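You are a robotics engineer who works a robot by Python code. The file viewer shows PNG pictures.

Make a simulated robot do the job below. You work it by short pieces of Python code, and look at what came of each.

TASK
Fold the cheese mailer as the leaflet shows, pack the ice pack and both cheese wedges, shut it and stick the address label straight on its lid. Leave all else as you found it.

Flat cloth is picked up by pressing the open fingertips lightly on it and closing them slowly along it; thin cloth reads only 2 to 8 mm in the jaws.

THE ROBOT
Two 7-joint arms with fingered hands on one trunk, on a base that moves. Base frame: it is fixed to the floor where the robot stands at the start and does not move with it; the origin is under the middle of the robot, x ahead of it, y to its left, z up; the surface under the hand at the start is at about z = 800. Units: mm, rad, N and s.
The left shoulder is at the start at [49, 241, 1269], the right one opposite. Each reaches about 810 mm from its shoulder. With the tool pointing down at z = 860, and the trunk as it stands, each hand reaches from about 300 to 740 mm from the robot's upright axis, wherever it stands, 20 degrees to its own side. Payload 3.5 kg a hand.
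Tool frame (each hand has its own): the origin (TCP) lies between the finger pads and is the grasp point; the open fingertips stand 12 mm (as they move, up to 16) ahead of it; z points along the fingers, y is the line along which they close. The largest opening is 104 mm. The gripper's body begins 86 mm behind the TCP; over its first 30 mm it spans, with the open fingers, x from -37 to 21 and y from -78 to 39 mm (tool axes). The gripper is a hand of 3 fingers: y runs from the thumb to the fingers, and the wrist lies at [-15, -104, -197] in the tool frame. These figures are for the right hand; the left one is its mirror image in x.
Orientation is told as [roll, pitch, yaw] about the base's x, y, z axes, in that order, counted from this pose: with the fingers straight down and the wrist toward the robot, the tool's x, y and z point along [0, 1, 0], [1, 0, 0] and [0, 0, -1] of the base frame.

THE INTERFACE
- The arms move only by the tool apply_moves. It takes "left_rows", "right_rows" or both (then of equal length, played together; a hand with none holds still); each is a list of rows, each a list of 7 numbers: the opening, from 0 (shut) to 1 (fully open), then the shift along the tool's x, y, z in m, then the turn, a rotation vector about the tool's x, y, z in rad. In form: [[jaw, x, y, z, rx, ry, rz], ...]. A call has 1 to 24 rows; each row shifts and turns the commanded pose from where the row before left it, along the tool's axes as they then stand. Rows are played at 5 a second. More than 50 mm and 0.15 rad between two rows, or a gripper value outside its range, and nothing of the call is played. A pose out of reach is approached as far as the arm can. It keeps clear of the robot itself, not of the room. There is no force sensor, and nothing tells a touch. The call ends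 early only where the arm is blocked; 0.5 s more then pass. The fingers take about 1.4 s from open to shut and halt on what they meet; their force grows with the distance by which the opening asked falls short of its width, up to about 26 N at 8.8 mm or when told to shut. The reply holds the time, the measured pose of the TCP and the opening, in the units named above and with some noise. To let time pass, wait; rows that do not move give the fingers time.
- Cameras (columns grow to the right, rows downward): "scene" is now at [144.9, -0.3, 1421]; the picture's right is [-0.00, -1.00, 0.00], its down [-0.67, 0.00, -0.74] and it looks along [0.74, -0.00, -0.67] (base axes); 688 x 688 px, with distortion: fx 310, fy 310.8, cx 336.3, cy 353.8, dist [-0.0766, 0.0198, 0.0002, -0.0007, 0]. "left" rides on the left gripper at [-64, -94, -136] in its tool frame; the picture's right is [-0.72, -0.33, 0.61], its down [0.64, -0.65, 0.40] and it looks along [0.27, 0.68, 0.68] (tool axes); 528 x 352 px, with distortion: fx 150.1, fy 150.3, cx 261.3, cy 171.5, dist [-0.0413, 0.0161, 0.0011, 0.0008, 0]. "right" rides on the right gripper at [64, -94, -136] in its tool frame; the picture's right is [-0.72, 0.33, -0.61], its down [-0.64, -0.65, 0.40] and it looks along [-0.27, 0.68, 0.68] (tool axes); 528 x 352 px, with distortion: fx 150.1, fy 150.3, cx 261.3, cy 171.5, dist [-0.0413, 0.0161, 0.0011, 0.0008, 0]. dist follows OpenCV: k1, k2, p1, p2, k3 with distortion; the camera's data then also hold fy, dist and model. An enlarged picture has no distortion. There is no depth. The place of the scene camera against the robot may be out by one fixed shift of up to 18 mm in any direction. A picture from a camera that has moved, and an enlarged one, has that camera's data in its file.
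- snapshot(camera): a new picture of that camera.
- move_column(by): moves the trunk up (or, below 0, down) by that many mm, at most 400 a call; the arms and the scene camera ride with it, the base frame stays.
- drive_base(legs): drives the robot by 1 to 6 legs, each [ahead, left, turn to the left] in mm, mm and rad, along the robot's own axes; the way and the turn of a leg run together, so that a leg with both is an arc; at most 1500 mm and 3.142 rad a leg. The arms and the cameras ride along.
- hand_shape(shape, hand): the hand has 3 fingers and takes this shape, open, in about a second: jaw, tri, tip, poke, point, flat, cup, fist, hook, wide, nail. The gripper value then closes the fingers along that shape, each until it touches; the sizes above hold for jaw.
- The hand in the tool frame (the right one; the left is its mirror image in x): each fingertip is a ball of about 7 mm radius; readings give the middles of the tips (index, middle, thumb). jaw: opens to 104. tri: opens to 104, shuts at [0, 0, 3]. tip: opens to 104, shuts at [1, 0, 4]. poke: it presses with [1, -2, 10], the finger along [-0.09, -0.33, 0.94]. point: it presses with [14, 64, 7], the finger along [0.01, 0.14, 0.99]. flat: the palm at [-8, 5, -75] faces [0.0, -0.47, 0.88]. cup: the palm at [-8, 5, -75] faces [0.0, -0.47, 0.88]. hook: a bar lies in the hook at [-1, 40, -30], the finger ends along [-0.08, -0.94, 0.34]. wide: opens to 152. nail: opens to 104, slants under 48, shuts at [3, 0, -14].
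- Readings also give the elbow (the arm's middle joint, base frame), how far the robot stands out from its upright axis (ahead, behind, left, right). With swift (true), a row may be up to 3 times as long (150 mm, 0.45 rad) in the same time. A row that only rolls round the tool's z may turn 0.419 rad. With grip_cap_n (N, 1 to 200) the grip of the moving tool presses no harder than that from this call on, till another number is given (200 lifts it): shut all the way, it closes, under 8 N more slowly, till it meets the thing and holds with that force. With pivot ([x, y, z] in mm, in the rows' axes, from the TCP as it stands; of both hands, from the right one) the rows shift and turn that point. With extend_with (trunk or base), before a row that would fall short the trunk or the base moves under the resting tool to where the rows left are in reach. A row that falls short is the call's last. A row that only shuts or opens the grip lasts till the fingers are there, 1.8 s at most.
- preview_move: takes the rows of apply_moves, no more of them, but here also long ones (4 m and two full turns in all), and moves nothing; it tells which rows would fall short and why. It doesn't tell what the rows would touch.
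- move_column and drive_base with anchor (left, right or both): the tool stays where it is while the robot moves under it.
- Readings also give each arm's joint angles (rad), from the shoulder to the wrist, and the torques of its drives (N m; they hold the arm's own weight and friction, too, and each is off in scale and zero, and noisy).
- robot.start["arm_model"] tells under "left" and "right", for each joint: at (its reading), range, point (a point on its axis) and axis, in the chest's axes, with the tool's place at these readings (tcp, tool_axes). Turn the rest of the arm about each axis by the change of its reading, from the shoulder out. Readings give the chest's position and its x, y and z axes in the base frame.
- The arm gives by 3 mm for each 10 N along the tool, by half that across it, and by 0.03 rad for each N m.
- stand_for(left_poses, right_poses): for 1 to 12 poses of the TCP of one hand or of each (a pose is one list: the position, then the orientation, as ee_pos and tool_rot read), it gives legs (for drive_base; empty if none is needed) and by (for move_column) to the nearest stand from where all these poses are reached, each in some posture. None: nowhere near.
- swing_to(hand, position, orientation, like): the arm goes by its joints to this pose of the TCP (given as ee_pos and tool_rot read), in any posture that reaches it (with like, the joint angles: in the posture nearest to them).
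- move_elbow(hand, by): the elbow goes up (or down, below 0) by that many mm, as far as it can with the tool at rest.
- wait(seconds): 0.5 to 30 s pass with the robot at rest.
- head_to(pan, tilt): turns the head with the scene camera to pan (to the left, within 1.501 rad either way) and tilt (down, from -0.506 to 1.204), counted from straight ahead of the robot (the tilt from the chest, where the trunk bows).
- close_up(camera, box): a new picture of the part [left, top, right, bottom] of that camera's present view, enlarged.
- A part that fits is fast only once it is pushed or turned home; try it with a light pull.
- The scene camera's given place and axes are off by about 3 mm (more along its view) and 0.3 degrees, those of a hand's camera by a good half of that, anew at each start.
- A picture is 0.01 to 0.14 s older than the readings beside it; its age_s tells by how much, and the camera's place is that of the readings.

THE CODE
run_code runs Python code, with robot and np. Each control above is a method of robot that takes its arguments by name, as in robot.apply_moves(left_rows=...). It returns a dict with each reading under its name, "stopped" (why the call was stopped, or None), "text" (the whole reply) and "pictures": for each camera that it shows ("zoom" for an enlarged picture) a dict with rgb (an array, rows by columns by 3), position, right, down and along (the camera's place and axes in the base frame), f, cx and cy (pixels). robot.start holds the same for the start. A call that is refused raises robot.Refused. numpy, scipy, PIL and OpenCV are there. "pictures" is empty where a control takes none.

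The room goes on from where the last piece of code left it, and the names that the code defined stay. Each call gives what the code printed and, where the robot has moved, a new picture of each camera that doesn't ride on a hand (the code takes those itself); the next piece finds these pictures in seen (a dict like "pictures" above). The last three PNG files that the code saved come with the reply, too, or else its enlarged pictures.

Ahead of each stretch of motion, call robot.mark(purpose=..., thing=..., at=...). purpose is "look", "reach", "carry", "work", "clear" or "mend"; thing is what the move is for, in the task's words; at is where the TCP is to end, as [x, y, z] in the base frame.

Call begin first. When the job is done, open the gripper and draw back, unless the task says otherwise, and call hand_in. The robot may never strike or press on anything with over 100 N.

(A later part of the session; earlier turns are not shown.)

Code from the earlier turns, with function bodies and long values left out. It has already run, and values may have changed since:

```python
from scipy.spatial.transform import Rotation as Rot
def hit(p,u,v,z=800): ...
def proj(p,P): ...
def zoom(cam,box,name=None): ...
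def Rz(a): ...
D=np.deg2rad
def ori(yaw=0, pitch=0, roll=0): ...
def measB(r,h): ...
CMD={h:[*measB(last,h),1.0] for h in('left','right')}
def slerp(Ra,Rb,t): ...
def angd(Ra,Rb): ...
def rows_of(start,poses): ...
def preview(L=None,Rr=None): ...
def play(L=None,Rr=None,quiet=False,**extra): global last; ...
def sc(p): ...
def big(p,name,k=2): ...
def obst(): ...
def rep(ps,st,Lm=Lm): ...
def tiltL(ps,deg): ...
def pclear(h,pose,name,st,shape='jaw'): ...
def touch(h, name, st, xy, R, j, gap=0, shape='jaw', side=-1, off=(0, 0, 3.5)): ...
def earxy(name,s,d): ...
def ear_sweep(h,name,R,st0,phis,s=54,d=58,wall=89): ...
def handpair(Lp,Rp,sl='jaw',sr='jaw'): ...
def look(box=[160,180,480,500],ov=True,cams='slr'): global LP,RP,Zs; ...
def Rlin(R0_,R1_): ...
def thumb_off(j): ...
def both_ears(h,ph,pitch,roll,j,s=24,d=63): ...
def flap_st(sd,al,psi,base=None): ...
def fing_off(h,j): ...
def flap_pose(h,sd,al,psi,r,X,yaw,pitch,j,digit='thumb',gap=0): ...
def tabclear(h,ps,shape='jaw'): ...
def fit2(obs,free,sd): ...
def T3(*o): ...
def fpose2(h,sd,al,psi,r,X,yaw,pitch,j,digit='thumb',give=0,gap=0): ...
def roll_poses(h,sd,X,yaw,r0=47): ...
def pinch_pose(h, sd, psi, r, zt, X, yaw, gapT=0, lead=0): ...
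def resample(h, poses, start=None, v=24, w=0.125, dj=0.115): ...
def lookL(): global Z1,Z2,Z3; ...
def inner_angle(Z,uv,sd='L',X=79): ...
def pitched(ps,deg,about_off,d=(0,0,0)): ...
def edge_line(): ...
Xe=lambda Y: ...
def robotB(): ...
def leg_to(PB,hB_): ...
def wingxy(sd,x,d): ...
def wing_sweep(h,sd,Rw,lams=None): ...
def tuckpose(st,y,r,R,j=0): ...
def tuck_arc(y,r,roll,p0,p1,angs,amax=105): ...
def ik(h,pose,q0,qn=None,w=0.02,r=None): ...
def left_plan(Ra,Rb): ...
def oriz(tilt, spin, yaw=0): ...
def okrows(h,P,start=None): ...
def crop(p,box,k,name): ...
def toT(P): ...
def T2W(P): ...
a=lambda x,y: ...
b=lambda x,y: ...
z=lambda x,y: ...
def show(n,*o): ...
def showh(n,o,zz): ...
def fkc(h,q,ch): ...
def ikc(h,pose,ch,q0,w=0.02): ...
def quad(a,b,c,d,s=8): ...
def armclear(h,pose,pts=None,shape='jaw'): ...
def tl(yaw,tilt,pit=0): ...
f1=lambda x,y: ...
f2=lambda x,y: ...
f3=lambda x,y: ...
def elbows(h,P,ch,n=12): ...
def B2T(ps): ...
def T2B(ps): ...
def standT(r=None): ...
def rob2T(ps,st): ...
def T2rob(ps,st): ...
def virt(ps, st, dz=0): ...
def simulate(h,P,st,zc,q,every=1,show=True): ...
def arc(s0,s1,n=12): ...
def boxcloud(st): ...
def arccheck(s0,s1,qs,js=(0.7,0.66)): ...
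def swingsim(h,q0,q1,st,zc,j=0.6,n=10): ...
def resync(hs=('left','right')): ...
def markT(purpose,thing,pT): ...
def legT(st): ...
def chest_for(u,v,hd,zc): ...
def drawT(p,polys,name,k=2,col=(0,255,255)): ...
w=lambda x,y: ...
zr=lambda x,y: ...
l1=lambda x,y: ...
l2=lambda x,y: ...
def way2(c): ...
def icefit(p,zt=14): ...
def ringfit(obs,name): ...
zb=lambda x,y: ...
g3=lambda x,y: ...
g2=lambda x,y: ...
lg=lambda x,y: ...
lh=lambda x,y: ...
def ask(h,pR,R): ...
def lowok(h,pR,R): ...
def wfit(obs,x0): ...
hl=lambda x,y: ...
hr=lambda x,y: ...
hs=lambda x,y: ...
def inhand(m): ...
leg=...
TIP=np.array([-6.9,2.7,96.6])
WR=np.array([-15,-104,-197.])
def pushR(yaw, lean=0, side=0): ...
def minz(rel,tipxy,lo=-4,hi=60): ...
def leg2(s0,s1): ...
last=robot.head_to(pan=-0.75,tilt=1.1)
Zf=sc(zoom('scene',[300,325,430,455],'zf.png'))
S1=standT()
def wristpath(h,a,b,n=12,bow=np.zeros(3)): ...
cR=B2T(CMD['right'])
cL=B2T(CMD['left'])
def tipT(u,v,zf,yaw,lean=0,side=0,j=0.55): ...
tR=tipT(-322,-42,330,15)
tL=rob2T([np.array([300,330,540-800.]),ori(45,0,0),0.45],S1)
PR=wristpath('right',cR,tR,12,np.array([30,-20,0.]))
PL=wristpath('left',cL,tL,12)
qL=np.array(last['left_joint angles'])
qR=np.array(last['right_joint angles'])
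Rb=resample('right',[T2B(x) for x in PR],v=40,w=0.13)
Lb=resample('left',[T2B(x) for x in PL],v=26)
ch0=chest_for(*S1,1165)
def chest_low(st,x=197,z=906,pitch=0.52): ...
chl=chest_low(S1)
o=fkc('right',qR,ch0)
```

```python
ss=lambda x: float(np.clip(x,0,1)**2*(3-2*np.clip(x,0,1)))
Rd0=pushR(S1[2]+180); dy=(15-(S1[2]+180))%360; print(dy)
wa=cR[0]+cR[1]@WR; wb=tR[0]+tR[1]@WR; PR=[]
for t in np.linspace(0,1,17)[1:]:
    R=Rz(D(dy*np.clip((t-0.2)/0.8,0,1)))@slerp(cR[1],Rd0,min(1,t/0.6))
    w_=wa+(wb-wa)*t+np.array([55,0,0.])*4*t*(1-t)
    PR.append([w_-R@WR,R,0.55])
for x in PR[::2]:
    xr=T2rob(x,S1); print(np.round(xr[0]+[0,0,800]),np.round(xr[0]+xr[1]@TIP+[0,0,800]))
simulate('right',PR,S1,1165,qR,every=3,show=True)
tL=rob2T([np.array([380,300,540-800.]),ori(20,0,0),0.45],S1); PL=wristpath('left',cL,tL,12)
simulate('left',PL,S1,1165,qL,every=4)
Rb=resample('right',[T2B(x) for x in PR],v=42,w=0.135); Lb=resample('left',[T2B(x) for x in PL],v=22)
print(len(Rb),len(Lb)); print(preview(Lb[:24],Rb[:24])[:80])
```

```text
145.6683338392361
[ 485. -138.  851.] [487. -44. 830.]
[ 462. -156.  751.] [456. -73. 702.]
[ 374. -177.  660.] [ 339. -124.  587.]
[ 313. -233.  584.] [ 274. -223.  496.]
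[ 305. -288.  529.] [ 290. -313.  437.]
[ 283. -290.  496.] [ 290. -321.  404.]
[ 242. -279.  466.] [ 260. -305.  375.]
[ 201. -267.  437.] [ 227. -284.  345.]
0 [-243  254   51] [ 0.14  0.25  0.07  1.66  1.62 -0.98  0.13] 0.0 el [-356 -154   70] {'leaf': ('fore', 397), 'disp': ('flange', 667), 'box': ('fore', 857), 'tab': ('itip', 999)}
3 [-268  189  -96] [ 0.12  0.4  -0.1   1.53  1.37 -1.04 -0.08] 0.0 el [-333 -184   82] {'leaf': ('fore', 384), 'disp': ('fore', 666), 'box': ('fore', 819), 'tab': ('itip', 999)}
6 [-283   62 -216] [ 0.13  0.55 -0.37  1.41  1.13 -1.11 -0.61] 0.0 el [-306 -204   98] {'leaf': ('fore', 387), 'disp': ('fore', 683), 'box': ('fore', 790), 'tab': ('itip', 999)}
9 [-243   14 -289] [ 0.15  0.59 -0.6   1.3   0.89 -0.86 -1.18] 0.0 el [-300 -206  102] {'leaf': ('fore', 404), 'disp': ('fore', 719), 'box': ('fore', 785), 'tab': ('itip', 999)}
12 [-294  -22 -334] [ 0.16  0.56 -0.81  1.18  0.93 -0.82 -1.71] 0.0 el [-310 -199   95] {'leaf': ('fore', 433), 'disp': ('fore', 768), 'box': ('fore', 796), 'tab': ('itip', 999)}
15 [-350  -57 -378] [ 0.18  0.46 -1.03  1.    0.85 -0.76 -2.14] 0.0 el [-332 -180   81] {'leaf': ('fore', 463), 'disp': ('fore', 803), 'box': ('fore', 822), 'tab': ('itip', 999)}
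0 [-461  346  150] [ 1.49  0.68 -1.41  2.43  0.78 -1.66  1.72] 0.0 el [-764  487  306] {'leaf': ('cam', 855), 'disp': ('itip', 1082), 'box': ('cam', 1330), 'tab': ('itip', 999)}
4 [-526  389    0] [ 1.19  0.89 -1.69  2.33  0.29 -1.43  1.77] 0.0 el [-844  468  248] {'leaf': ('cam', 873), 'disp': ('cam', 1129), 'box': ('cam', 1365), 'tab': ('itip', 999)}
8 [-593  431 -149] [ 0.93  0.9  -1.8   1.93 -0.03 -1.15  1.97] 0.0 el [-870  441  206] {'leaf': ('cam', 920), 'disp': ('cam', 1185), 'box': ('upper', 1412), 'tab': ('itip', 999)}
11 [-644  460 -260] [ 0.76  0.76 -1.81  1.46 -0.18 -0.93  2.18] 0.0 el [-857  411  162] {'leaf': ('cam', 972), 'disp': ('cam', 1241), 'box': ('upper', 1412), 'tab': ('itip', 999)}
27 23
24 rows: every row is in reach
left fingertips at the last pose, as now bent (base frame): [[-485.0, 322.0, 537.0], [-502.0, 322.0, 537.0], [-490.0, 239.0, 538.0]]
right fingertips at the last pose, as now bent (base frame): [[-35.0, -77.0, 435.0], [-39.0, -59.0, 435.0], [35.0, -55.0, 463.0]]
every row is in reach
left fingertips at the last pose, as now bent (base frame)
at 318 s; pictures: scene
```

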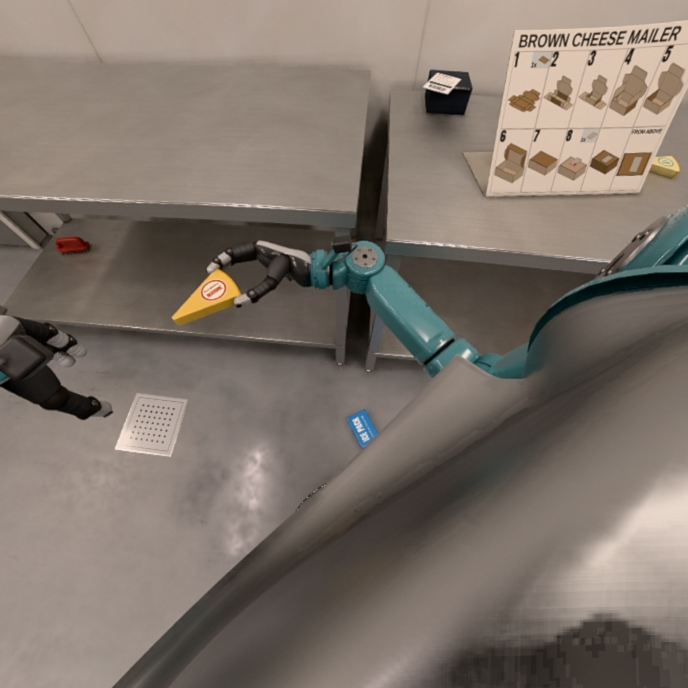

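```python
print(ori(0,10,0)[:,2], ori(0,0,-10)[:,2])
SL=(-440,10,-49); chl2=chest_low(SL)
for pit in (0,10,-10):
  ps=[np.array([28,16,120-800.]),ori(0,pit,-5),0.3]
  for seed in ([0.7,0.2,-1.5,0.6,-0.2,-0.5,2.5],[0.6,0.1,0,0.6,0.8,0.3,0],[0.6,0.1,0,0.6,-0.8,0.3,0],[0.7,0.3,-0.8,0.6,0,0.3,0]):
    print(pit,ikc('left',ps,chl2,np.array(seed,float)))
```

```text
[ 0.17  0.   -0.98] [ 0.   -0.17 -0.98]
0 (array([ 0.35,  0.24, -0.68,  0.44, -1.43, -0.57,  2.98]), 4.9)
0 (array([ 0.41,  0.1 , -0.03,  0.22,  0.78,  0.51,  0.15]), 0.9)
0 (array([ 0.44,  0.03,  0.74,  0.21, -0.13,  0.48,  0.31]), 0.9)
0 (array([0.42, 0.1 , 0.  , 0.2 , 0.73, 0.51, 0.16]), 0.8)
10 (array([ 0.35,  0.17, -0.61,  0.4 , -1.52, -0.73,  2.98]), 20.1)
10 (array([0.39, 0.06, 0.03, 0.2 , 0.78, 0.68, 0.09]), 16.9)
10 (array([ 0.42, -0.01,  0.79,  0.2 , -0.07,  0.65,  0.21]), 16.9)
10 (array([0.4 , 0.06, 0.04, 0.2 , 0.76, 0.68, 0.1 ]), 16.9)
-10 (array([ 0.48,  0.42, -1.33,  0.57, -0.8 , -0.52,  2.98]), 0.2)
-10 (array([ 0.28,  0.08,  0.28,  0.57,  0.79,  0.1 , -0.15]), 0.1)
-10 (array([ 0.31,  0.02,  0.5 ,  0.57, -0.2 ,  0.07,  0.63]), 0.0)
-10 (array([0.29, 0.05, 0.38, 0.57, 0.39, 0.08, 0.15]), 0.1)
at 318 s; pictures: none, as the robot has not moved
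```

```python
tR=tipT(-298,-44,335,15); wb=tR[0]+tR[1]@WR; PR=[]
for t in np.linspace(0,1,17)[1:]:
    R=Rz(D(dy*np.clip((t-0.12)/0.88,0,1)))@slerp(cR[1],Rd0,min(1,t/0.65))
    w_=wa+(wb-wa)*t+np.array([45,0,0.])*4*t*(1-t)
    PR.append([w_-R@WR,R,0.55])
Rb=resample('right',[T2B(x) for x in PR],v=46,w=0.146)
print(len(Rb), min(np.hypot(*(T2rob(x,S1)[0]+T2rob(x,S1)[1]@TIP)[:2]) for x in PR))
pv=preview(None,Rb[:24]); print(pv[:60]); assert 'every row' in pv[:40]
markT("mend","ice pack",tR[0]-[0,0,259])
play(None,Rb)
print(last['right_fingertips'])
```

```text
24 306.5127764356485
24 rows: every row is in reach
right fingertips at the last pose, as now bent (base frame): [[-31.0, -116.0, 411.0], [-41.0, -102.0, 411.0], [25.0, -69.0, 438.0]]
every row is in reach
right fingertips at the last pose, as 
left tcp [-502.82 1463.15  187.8 ] err [0.04 0.09 0.2 ] rot err deg [0.04 0.04 0.  ] gap 68.1 q [ 1.57  0.62 -1.34  2.4   0.91 -1.69  1.7 ]
right tcp [-407.77 1063.36 -370.7 ] err [ 0.34 -0.11  2.59] rot err deg [ 0.2  -0.16 -0.12] gap 62.1 q [ 0.18  0.49 -0.96  1.01  0.87 -0.8  -2.21]
[[6.3, 37.5, 3.2], [-11.0, 38.4, 3.2], [1.5, -39.8, 2.5]]
at 324 s; pictures: scene
```

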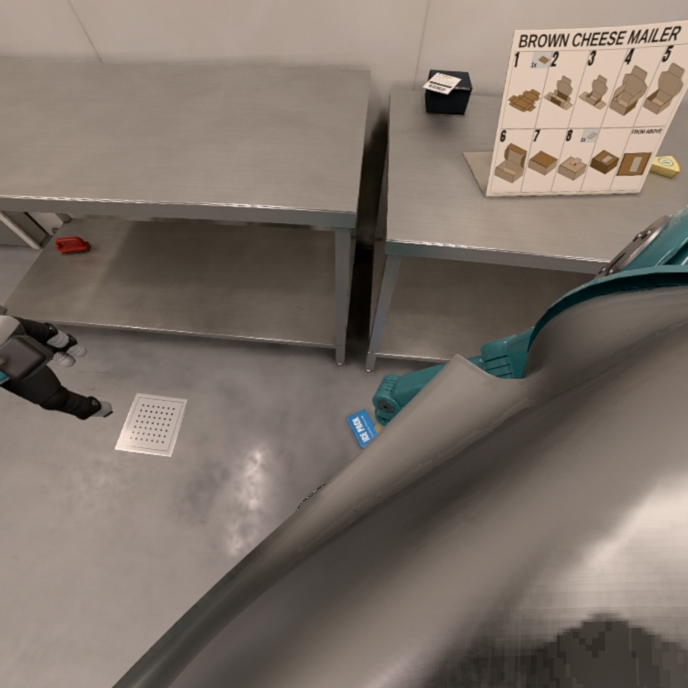

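```python
last=robot.move_column(by=-259); print(last['text'][:1500]); resync()
Pr=robot.snapshot(camera='right')['pictures']['right']; big(Pr,'r.png',2)
```

```text
time: 327.3
left_ee_pos: [-247.6, 261.0, 659.0]
left_tool_rot: [-0.178, 0.232, 1.208]
left_finger_gap: 68.1
left_shape: jaw
left_fingertips: [[-6.3, 40.7, 4.1], [11.9, 40.3, 4.3], [0.1, -42.0, 2.4]]
left_joint angles: [1.456, 0.527, -1.14, 2.506, 0.841, -1.937, 1.67]
left_joint torques: [8.01, 0.59, 3.7, 1.03, -0.46, 0.32, -0.02]
left_elbow: [-544.3, 341.9, 750.6]
right_ee_pos: [-7.1, -90.7, 168.2]
right_tool_rot: [-0.003, 0.35, -2.52]
right_finger_gap: 62.0
right_shape: jaw
right_fingertips: [[6.3, 37.5, 3.2], [-11.0, 38.4, 3.2], [0.1, -39.0, 2.6]]
right_joint angles: [0.305, 0.602, -1.059, 1.199, 0.705, -0.644, -1.967]
right_joint torques: [0.35, 4.03, 0.24, 2.42, 0.22, -0.19, -0.01]
right_elbow: [86.2, -167.7, 638.2]
trunk travel left (down, up): [0.0, 754.0]
robot x, y, heading: [-336.1, -178.6, 1.225]
stands out: [523.0, 240.0, 441.0, 466.0]
chest position: [-277.9, -19.9, 907.5]
chest axes: [[0.2985, 0.8291, -0.4727], [-0.9409, 0.3388, 0.0], [0.1602, 0.4447, 0.8812]]
head pan, tilt: [-0.752, 1.101]
the left hand was carried 28.0 mm aside
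at 327 s; pictures: scene, r.png
```

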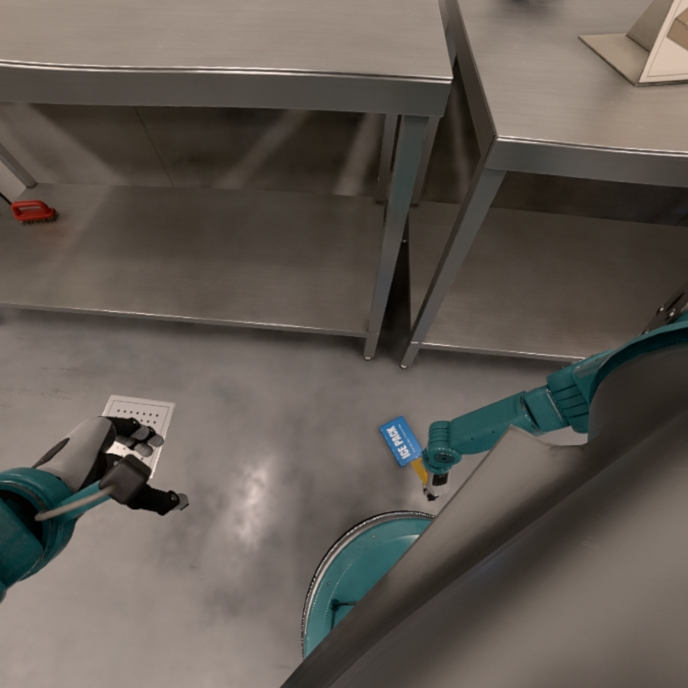

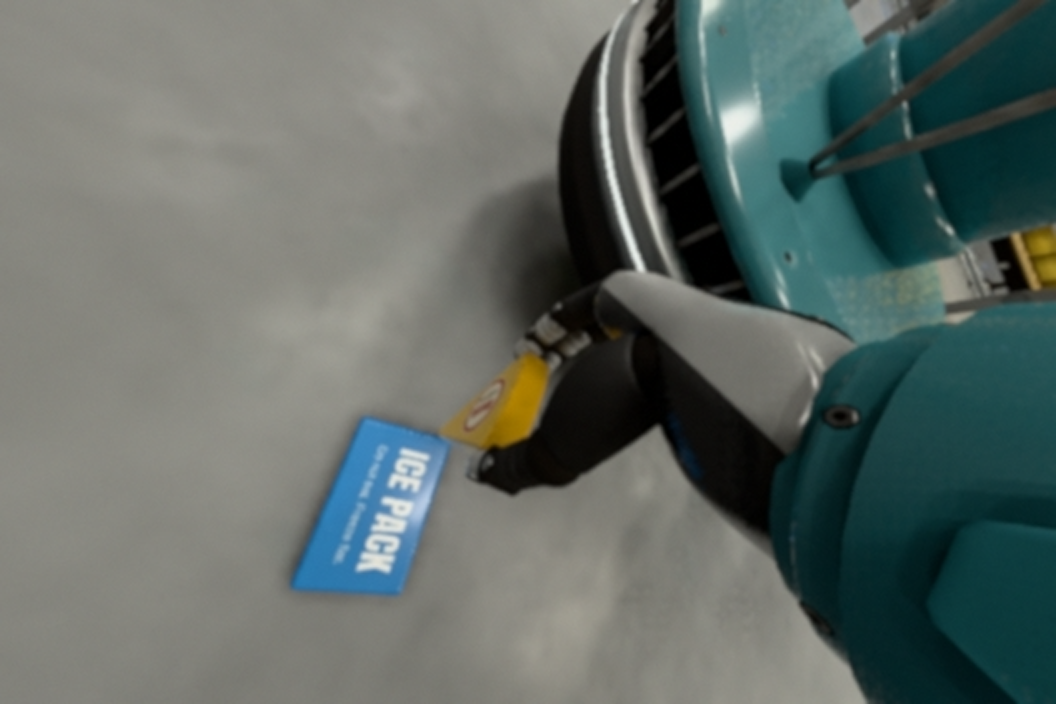

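```python
S1=standT(); print(S1)
def chestT(r=None):
    r=r or last
    A=np.array(r['chest axes']).T
    return toT(np.array(r['chest position'])), np.array([toT(np.array(r['chest position'])+A[:,i])-toT(np.array(r['chest position'])) for i in range(3)]).T
chT=chestT(); shR=chT[0]+chT[1]@np.array([20,-240.5,0]); print('shoulder',shR, T2rob([shR,np.eye(3),0],S1)[0])
def pv_ok(P):
    Rb=resample('right',[T2B(x) for x in P],v=40,w=0.13)
    t=robot.preview_move(right_rows=rows_of(CMD['right'],Rb))['text'].split('\n')[0]
    return 'every row' in t, t
def minz2(u,v,yaw,lean=0,side=0,lo=-6,hi=26):
    if not pv_ok([tipT(u,v,hi,yaw,lean,side)])[0]: return None
    while hi-lo>0.6:
        m=(lo+hi)/2
        if pv_ok([tipT(u,v,m,yaw,lean,side)])[0]: hi=m
        else: lo=m
    return hi
for u in (-340,-320,-300,-270,-240): print(u,minz2(u,-44,15))
Zp=sc(zoom('scene',[360,395,470,505],'zp.png')); print(icefit(Zp,-790))
Zq=zoom('right',[130,185,280,310],'zq.png'); print(icefit(Zq,-790))
```

```text
(np.float64(-664.0608339808906), np.float64(-23.739814081077157), np.float64(49.33166616076389))
shoulder [-359.24  -39.49   98.05] [ 186.7  -241.47   98.05]
-340 None
-320 0.0
-300 1.5
-270 5.0
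-240 11.0
[-216.5  -19.7  139.6   90.2   32.7]
[-220.4  -22.   140.1   89.5   32.7]
at 327 s; pictures: scene, zp.png, zq.png
```

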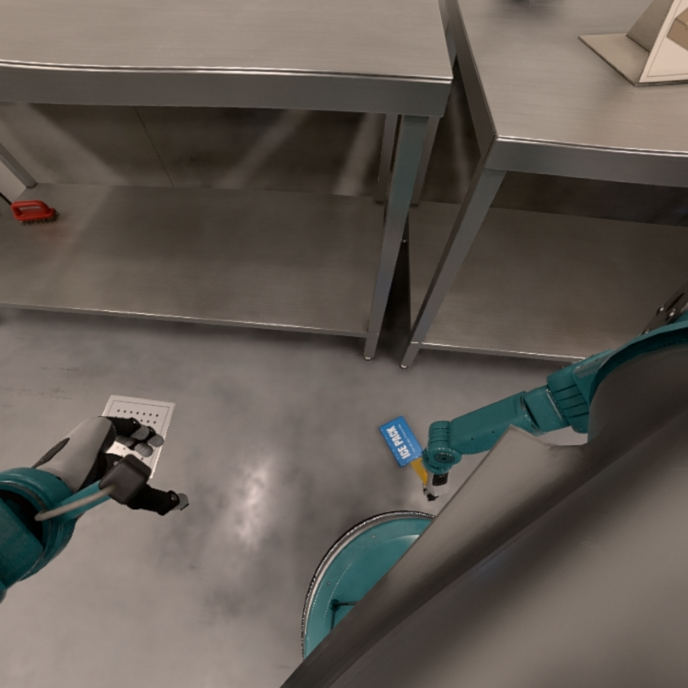

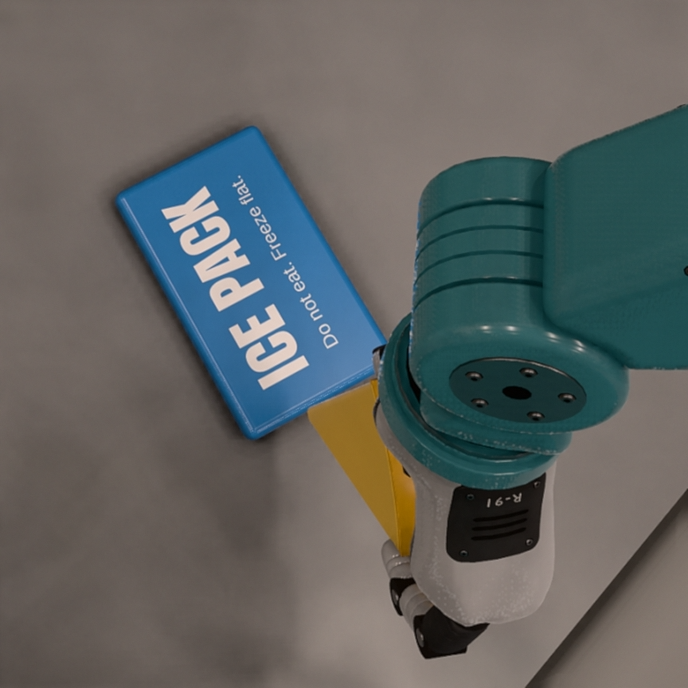

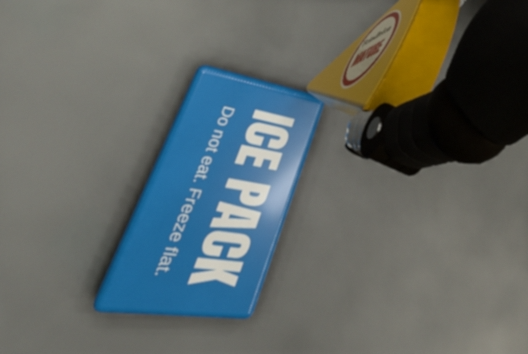

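```python
def shoulderT(h='right'):
    c=chestT(); return c[0]+c[1]@np.array([20,-240.5 if h=='right' else 240.5,0])
def tipS(u,v,zf,yaw,extra=0,sh=None,j=0.55):
    sh=shoulderT() if sh is None else sh
    t=np.array([u,v,zf-800.]); d=sh-t; d/=np.linalg.norm(d)
    ax=np.cross([0,0,1.],d); R=Rot.from_rotvec(ax).as_matrix()@pushR(yaw,extra)
    return [t-R@TIP,R,j]
def tipnow(r=None):
    m=measB(r or last,'right'); m=B2T([m[0],m[1],0]); return m[0]+m[1]@TIP+[0,0,800], m[1]
print(tipnow()[0])
P1=[tipS(-306,-48,30,8),tipS(-307,-49,12,6),tipS(-306,-48,5,5)]
P2=[tipS(-306+43*t,-48+37*t,5+1.5*t*t,5) for t in np.linspace(0,1,7)[1:]]
print(pv_ok(P1)); print(pv_ok(P1+P2))
markT("mend","ice pack",P1[-1][0])
Rb=resample('right',[T2B(x) for x in P1[:1]],v=20)+[T2B(x) for x in [tipS(-307,-49,18,7)]+P1[1:]]
play(None,Rb); print(tipnow()[0], last['right_fingertips'])
Zq=zoom('right',[150,170,290,290],'zq.png'); print(icefit(Zq,-790))
Zp=sc(zoom('scene',[360,395,470,505],'zp.png'))
```

```text
[-297.58  -43.98   76.55]
(True, 'every row is in reach')
(True, 'every row is in reach')
left tcp [-481.82 1482.84 -141.  ] err [-0.13 -0.05  0.  ] rot err deg [0.12 0.12 0.19] gap 68.1 q [ 1.46  0.53 -1.14  2.5   0.84 -1.94  1.67]
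right tcp [-422.49 1066.74 -705.7 ] err [ 0.99  0.44 -0.57] rot err deg [-0.16  0.05  0.36] gap 62.2 q [ 0.45  0.19 -1.02  0.36  1.17 -0.33 -2.48]
[-305.16  -47.54    4.38] [[6.3, 37.5, 3.2], [-12.0, 38.2, 3.6], [0.1, -39.0, 2.6]]
[-242.4  -33.6   90.8   89.6   32.6]
at 329 s; pictures: scene, zq.png, zp.png
```

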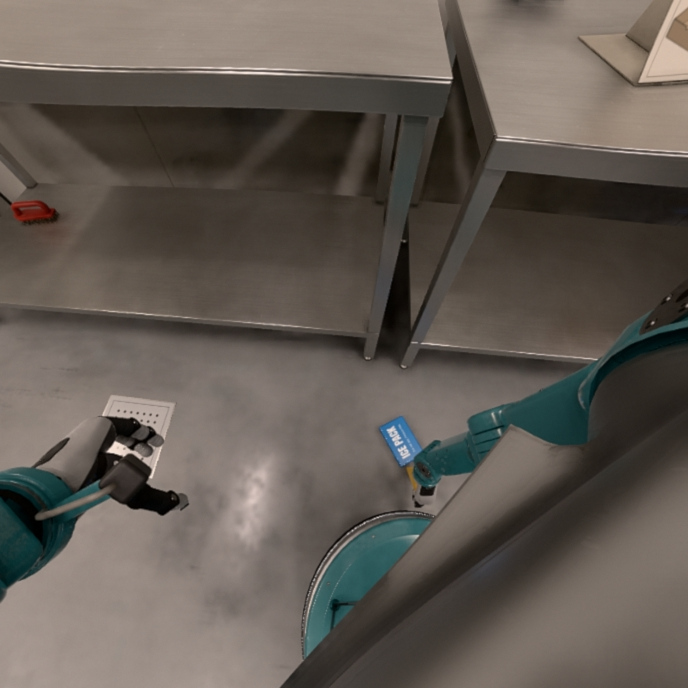

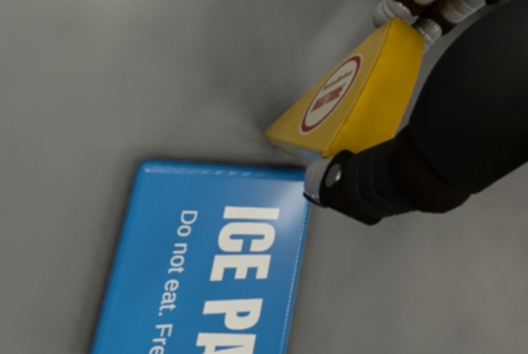

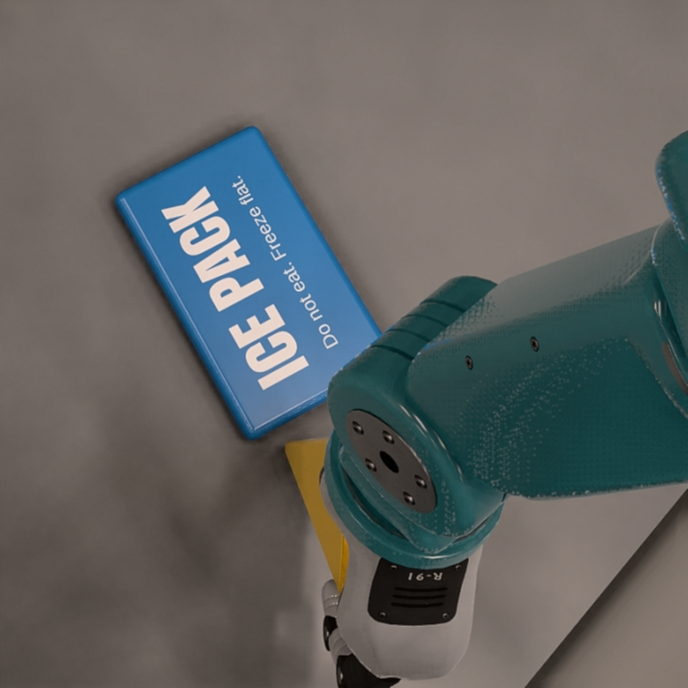

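```python
markT("mend","ice pack",P2[-1][0])
play(None,[T2B(x) for x in P2]); print(tipnow()[0], last['right_fingertips'])
Zq=zoom('right',[120,170,300,350],'zq.png'); print(icefit(Zq,-790))
Zp=sc(zoom('scene',[350,380,460,490],'zp.png')); print(icefit(Zp,-790))
```

```text
left tcp [-481.72 1482.79 -141.  ] err [-0.04 -0.09  0.  ] rot err deg [0.12 0.12 0.19] gap 68.1 q [ 1.46  0.53 -1.14  2.51  0.84 -1.94  1.67]
right tcp [-381.73 1096.36 -702.7 ] err [ 1.   -0.79  3.15] rot err deg [-0.19 -0.11  0.19] gap 62.2 q [ 0.51  0.19 -1.    0.35  1.16 -0.33 -2.5 ]
[-261.81  -11.87    9.69] [[7.5, 38.0, 4.0], [-11.0, 37.7, 2.5], [-1.0, -39.0, 2.6]]
[-183.9   -3.1  140.5   89.7   20.5]
[-179.8   -1.2  140.1   90.6   20.6]
at 331 s; pictures: scene, zq.png, zp.png
```

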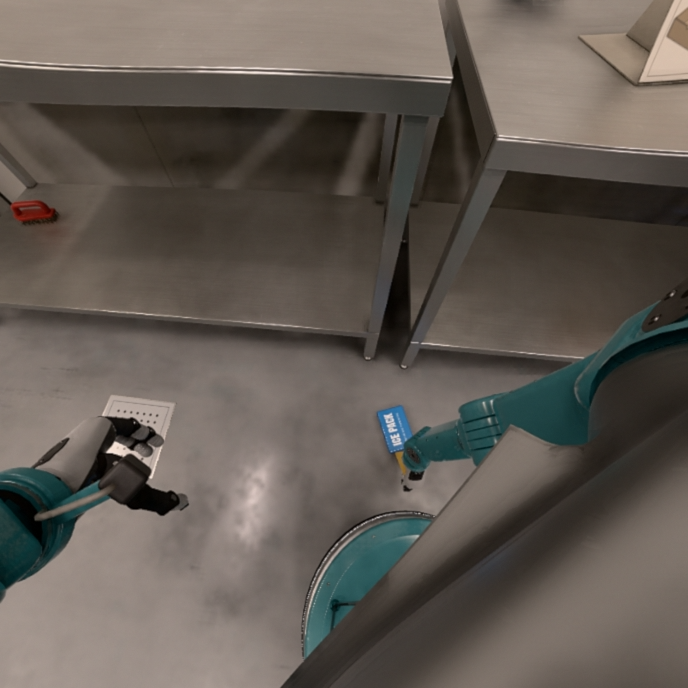

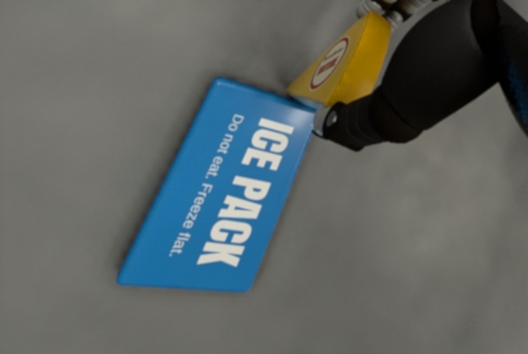

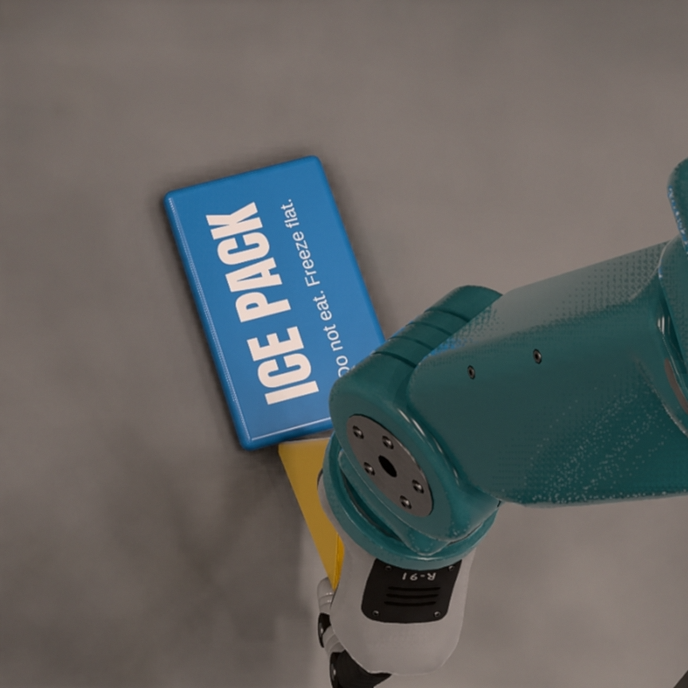

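```python
P3=[tipS(-280,-19,8.5,3),tipS(-298,-27,6,1),tipS(-314,-35,4.5,0)]
print(pv_ok(P3))
markT("mend","ice pack",P3[-1][0]+np.array([112,58,0]))
play(None,[T2B(x) for x in P3]); t0=tipnow()[0]; print(t0)
S=standT(); goal=np.array([-203,22])
tgt=(S[0]+goal[0]-t0[0],S[1]+goal[1]-t0[1],S[2])
last=robot.drive_base(legs=[leg2(S,tgt)]); resync()
print(last['stopped'],last['text'][-200:]); print(standT(),tipnow()[0],last['right_finger_gap'],last['right_fingertips'])
Zq=zoom('right',[120,170,300,350],'zq.png'); print(icefit(Zq,-790))
Zp=sc(zoom('scene',[340,370,460,490],'zp.png')); print(icefit(Zp,-790))
```

```text
(True, 'every row is in reach')
left tcp [-481.82 1482.84 -141.1 ] err [-0.13 -0.05 -0.1 ] rot err deg [0.12 0.12 0.19] gap 68.1 q [ 1.46  0.53 -1.14  2.51  0.84 -1.94  1.67]
right tcp [-428.03 1079.46 -703.6 ] err [ 2.46 -1.61  1.88] rot err deg [-0.36 -0.31  0.12] gap 61.9 q [ 0.44  0.19 -1.    0.41  1.12 -0.32 -2.35]
[-310.93  -36.92    6.54]
None ]
stands out: [523.0, 240.0, 440.0, 346.0]
chest position: [-198.6, 74.8, 906.6]
chest axes: [[0.2998, 0.8284, -0.4731], [-0.9403, 0.3402, 0.0], [0.161, 0.4449, 0.881]]
head pan, tilt: [-0.752, 1.101]
(np.float64(-554.746809804247), np.float64(33.70663157318597), np.float64(49.388961940276964)) [-202.21   23.75    5.04] 61.7 [[5.4, 37.9, 3.7], [-11.0, 37.7, 2.5], [0.4, -38.7, 2.7]]
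[-124.2   11.8  140.1   89.9    5.1]
[-119.8   12.9  139.3   90.3    5.2]
at 333 s; pictures: scene, zq.png, zp.png
```

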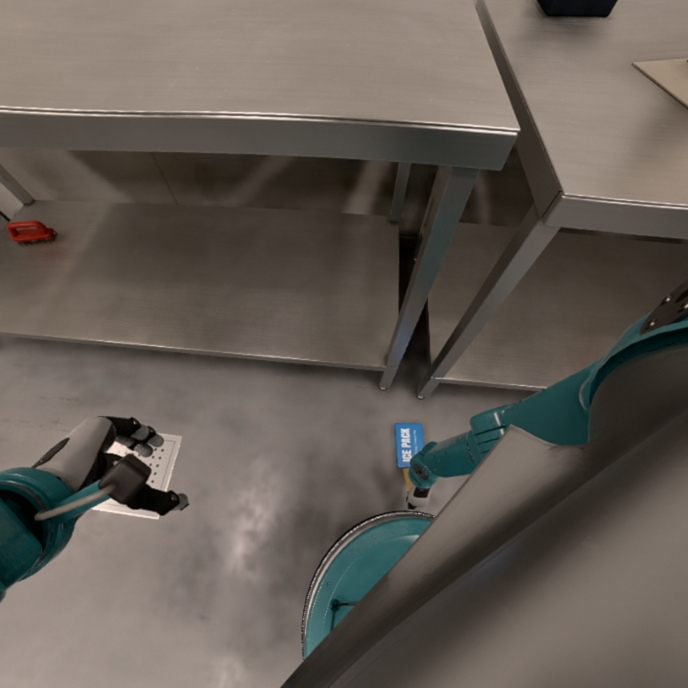

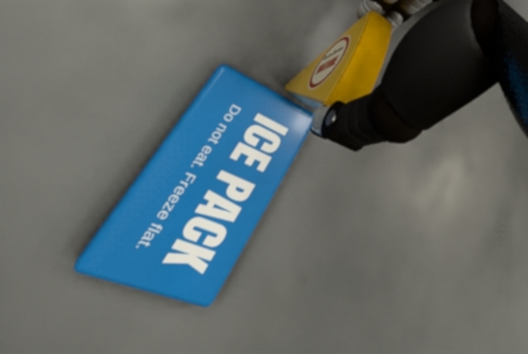

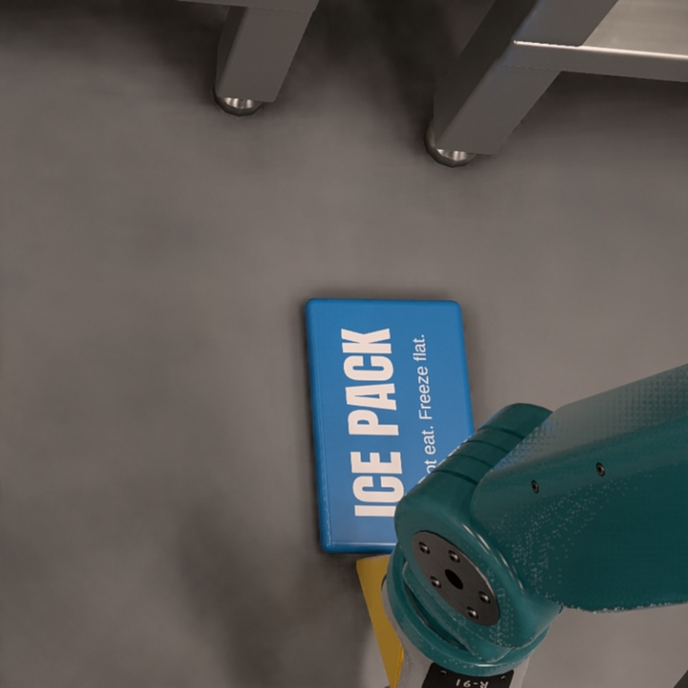

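```python
Zft=sc(zoom('scene',[400,360,450,410],'zf.png'))
Pr=robot.snapshot(camera='right')['pictures']['right']
print(proj(Pr,T2W(np.array([40,-25,-800.]))))
Pl=robot.snapshot(camera='left')['pictures']['left']; big(Pl,'l.png',2); big(Pr,'r.png',2)
```

```text
[[ -9.69 444.53]]
at 333 s; pictures: zf.png, l.png, r.png
```

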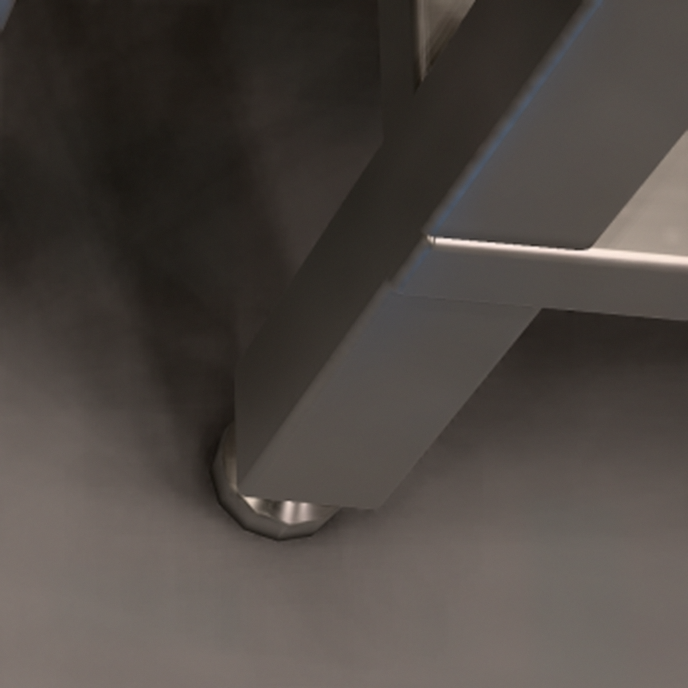

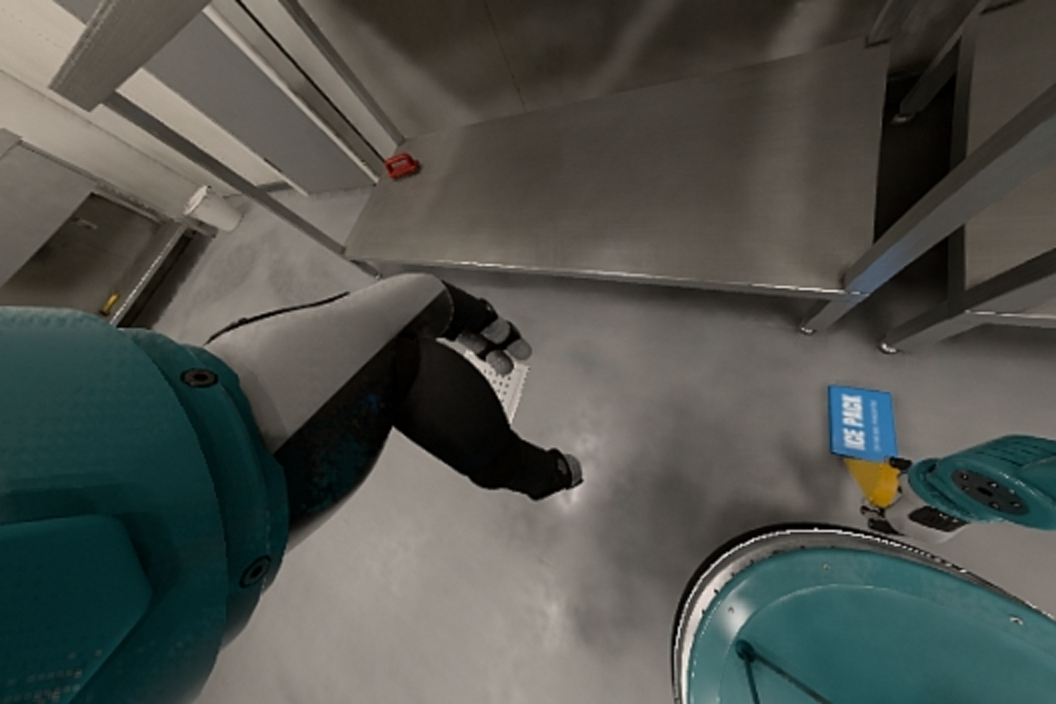

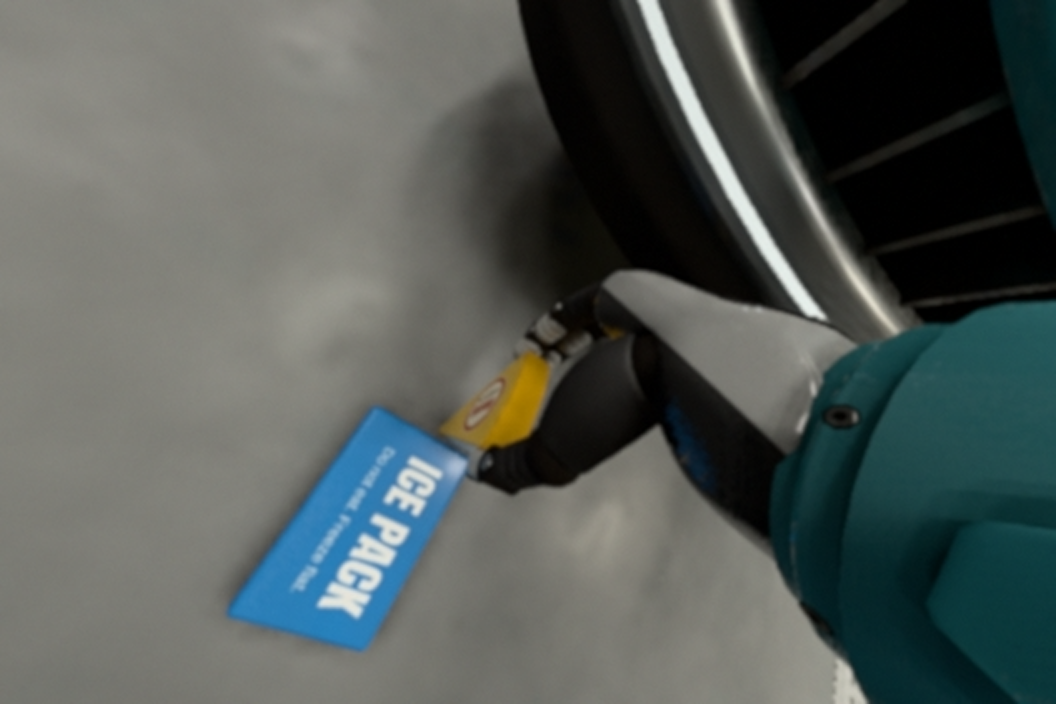

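```python
Zlf=zoom('left',[425,140,505,195],'zlf.png'); big(Zlf,'zlf.png',2)
Zlp=zoom('left',[400,180,480,260],'zlp.png'); print(icefit(Zlp,-790))
print('foot front',toT(hit(Zft,281,540,0)),'foot left',toT(hit(Zft,211,470,0)))
for zz in (10,20,30,40): print(zz,toT(hit(Zft,240,494,zz)),toT(hit(Zft,380,510,zz)))
for zz in (180,200,220): print(zz,toT(hit(Zft,431,240,zz)),toT(hit(Zft,392,292,zz-25)))
```

```text
[-121.5   11.2  139.1   90.3    5.3]
foot front [  38.4   -25.42 -800.  ] foot left [  55.25   -7.93 -800.  ]
10 [  45.84  -12.85 -790.  ] [  45.4   -47.84 -790.  ]
20 [  42.11  -10.47 -780.  ] [  41.67  -45.12 -780.  ]
30 [  38.37   -8.09 -770.  ] [  37.93  -42.39 -770.  ]
40 [  34.64   -5.71 -760.  ] [  34.2   -39.66 -760.  ]
180 [  44.6   -13.98 -620.  ] [  42.38  -12.23 -645.  ]
200 [  35.63   -8.22 -600.  ] [  33.72   -6.68 -625.  ]
220 [  26.66   -2.46 -580.  ] [  25.06   -1.13 -605.  ]
at 333 s; pictures: zlf.png, zlp.png
```

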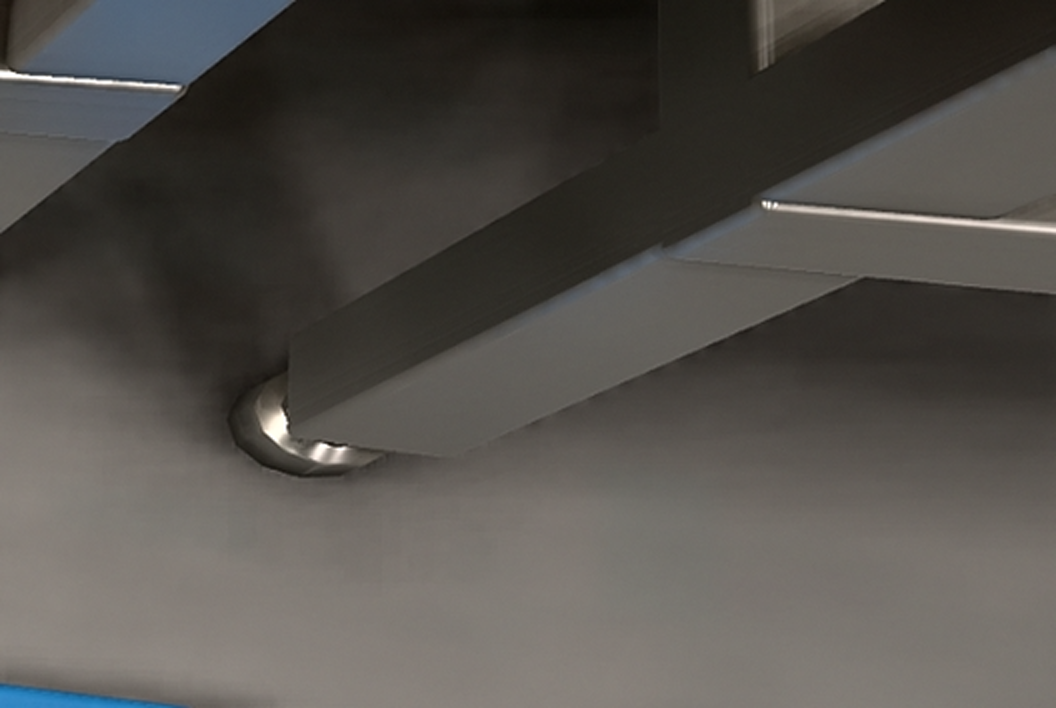

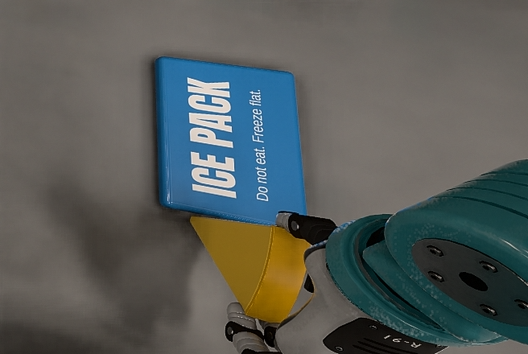

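```python
t0=tipnow()[0]; S=standT()
A_=(S[0]-118-t0[0],S[1]+1-t0[1],S[2]); B_=(S[0]-122-t0[0],S[1]-22-t0[1],S[2])
m=B2T(CMD['right']); markT("mend","ice pack",m[0]+np.array([-122-t0[0],-22-t0[1],0]))
last=robot.drive_base(legs=[leg2(S,A_),leg2(A_,B_)]); resync()
print(last['stopped'],last['text'][-60:]); print(standT(),tipnow()[0],last['right_finger_gap'],last['right_fingertips'])
Zq=zoom('right',[100,170,280,350],'zq.png'); print(icefit(Zq,-790))
Zp=sc(zoom('scene',[350,385,460,495],'zp.png')); print(icefit(Zp,-790))
Zlp=zoom('left',[410,170,510,250],'zlp.png'); big(Zlp,'zlp.png',2); print(icefit(Zlp,-790))
```

```text
None 0], [0.1602, 0.4451, 0.881]]
head pan, tilt: [-0.752, 1.101]
(np.float64(-477.2386592369275), np.float64(-10.58971811427378), np.float64(49.388961940276964)) [-124.88  -21.86    5.26] 62.2 [[5.4, 37.9, 3.7], [-10.6, 38.3, 3.6], [0.4, -38.7, 2.7]]
[-42.2   1.2 139.7  89.8   3.7]
[-38.2   2.8 138.9  89.9   3.6]
[-41.9   5.7 138.9  90.6   3.6]
at 335 s; pictures: scene, zq.png, zp.png, zlp.png
```

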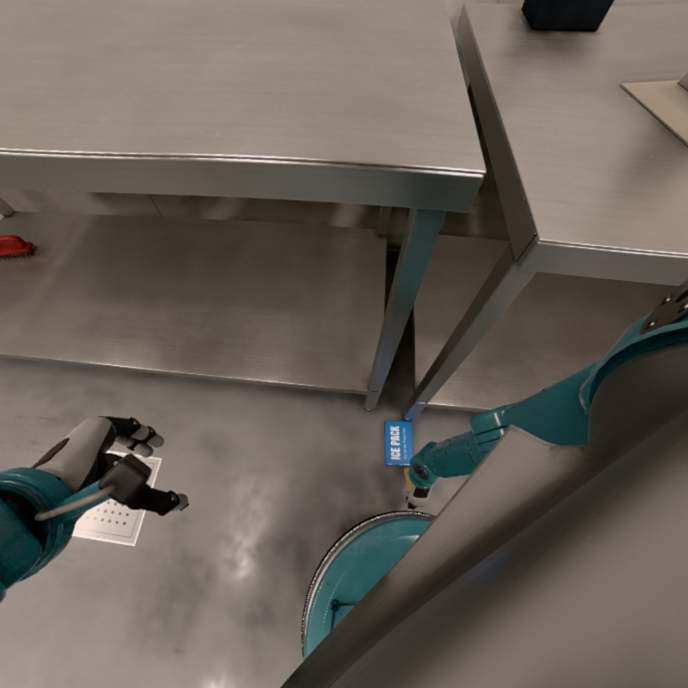

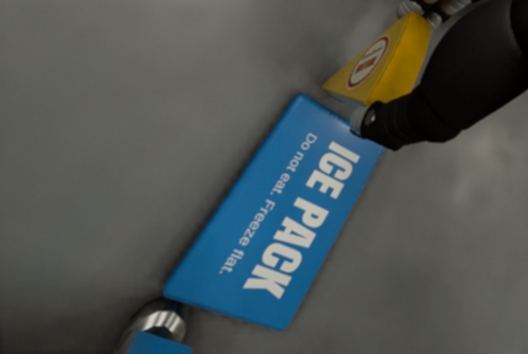

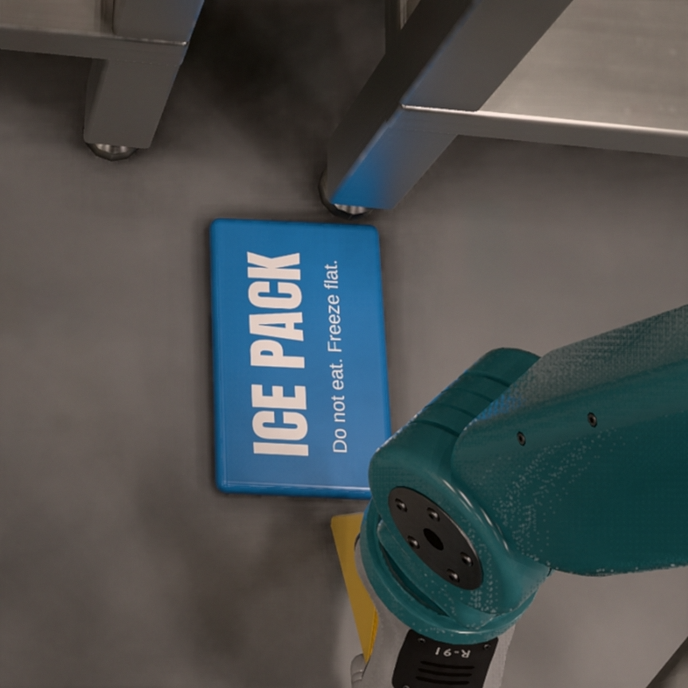

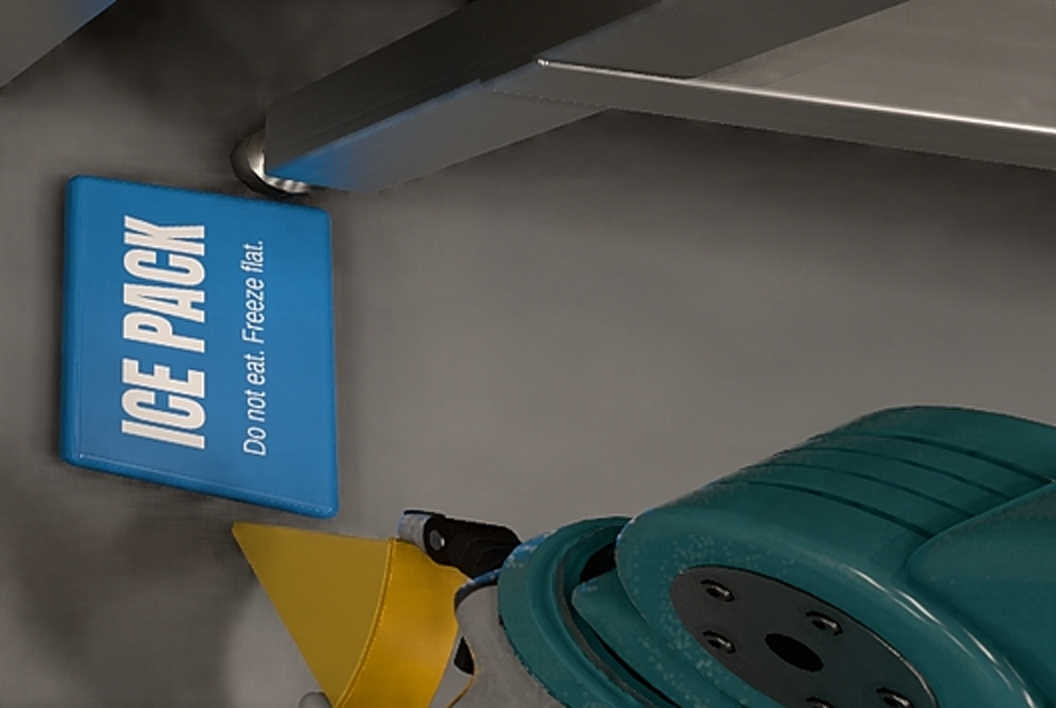

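```python
Zq2=zoom('right',[105,305,175,352],'zq.png'); big(Zq2,'zq.png',2)
Zq3=zoom('right',[190,195,260,242],'zq3.png'); big(Zq3,'zq3.png',2)
print([ (np.round(x,0)) for x in proj(Zq2,np.array([T2W(np.array(p,float)) for p in [(34,-26.5,-800),(34,-9,-770),(34,-43.5,-770)]]))*2])
```

```text
[array([604., 239.]), array([709., 634.]), array([272., 478.])]
at 335 s; pictures: zq.png, zq3.png
```

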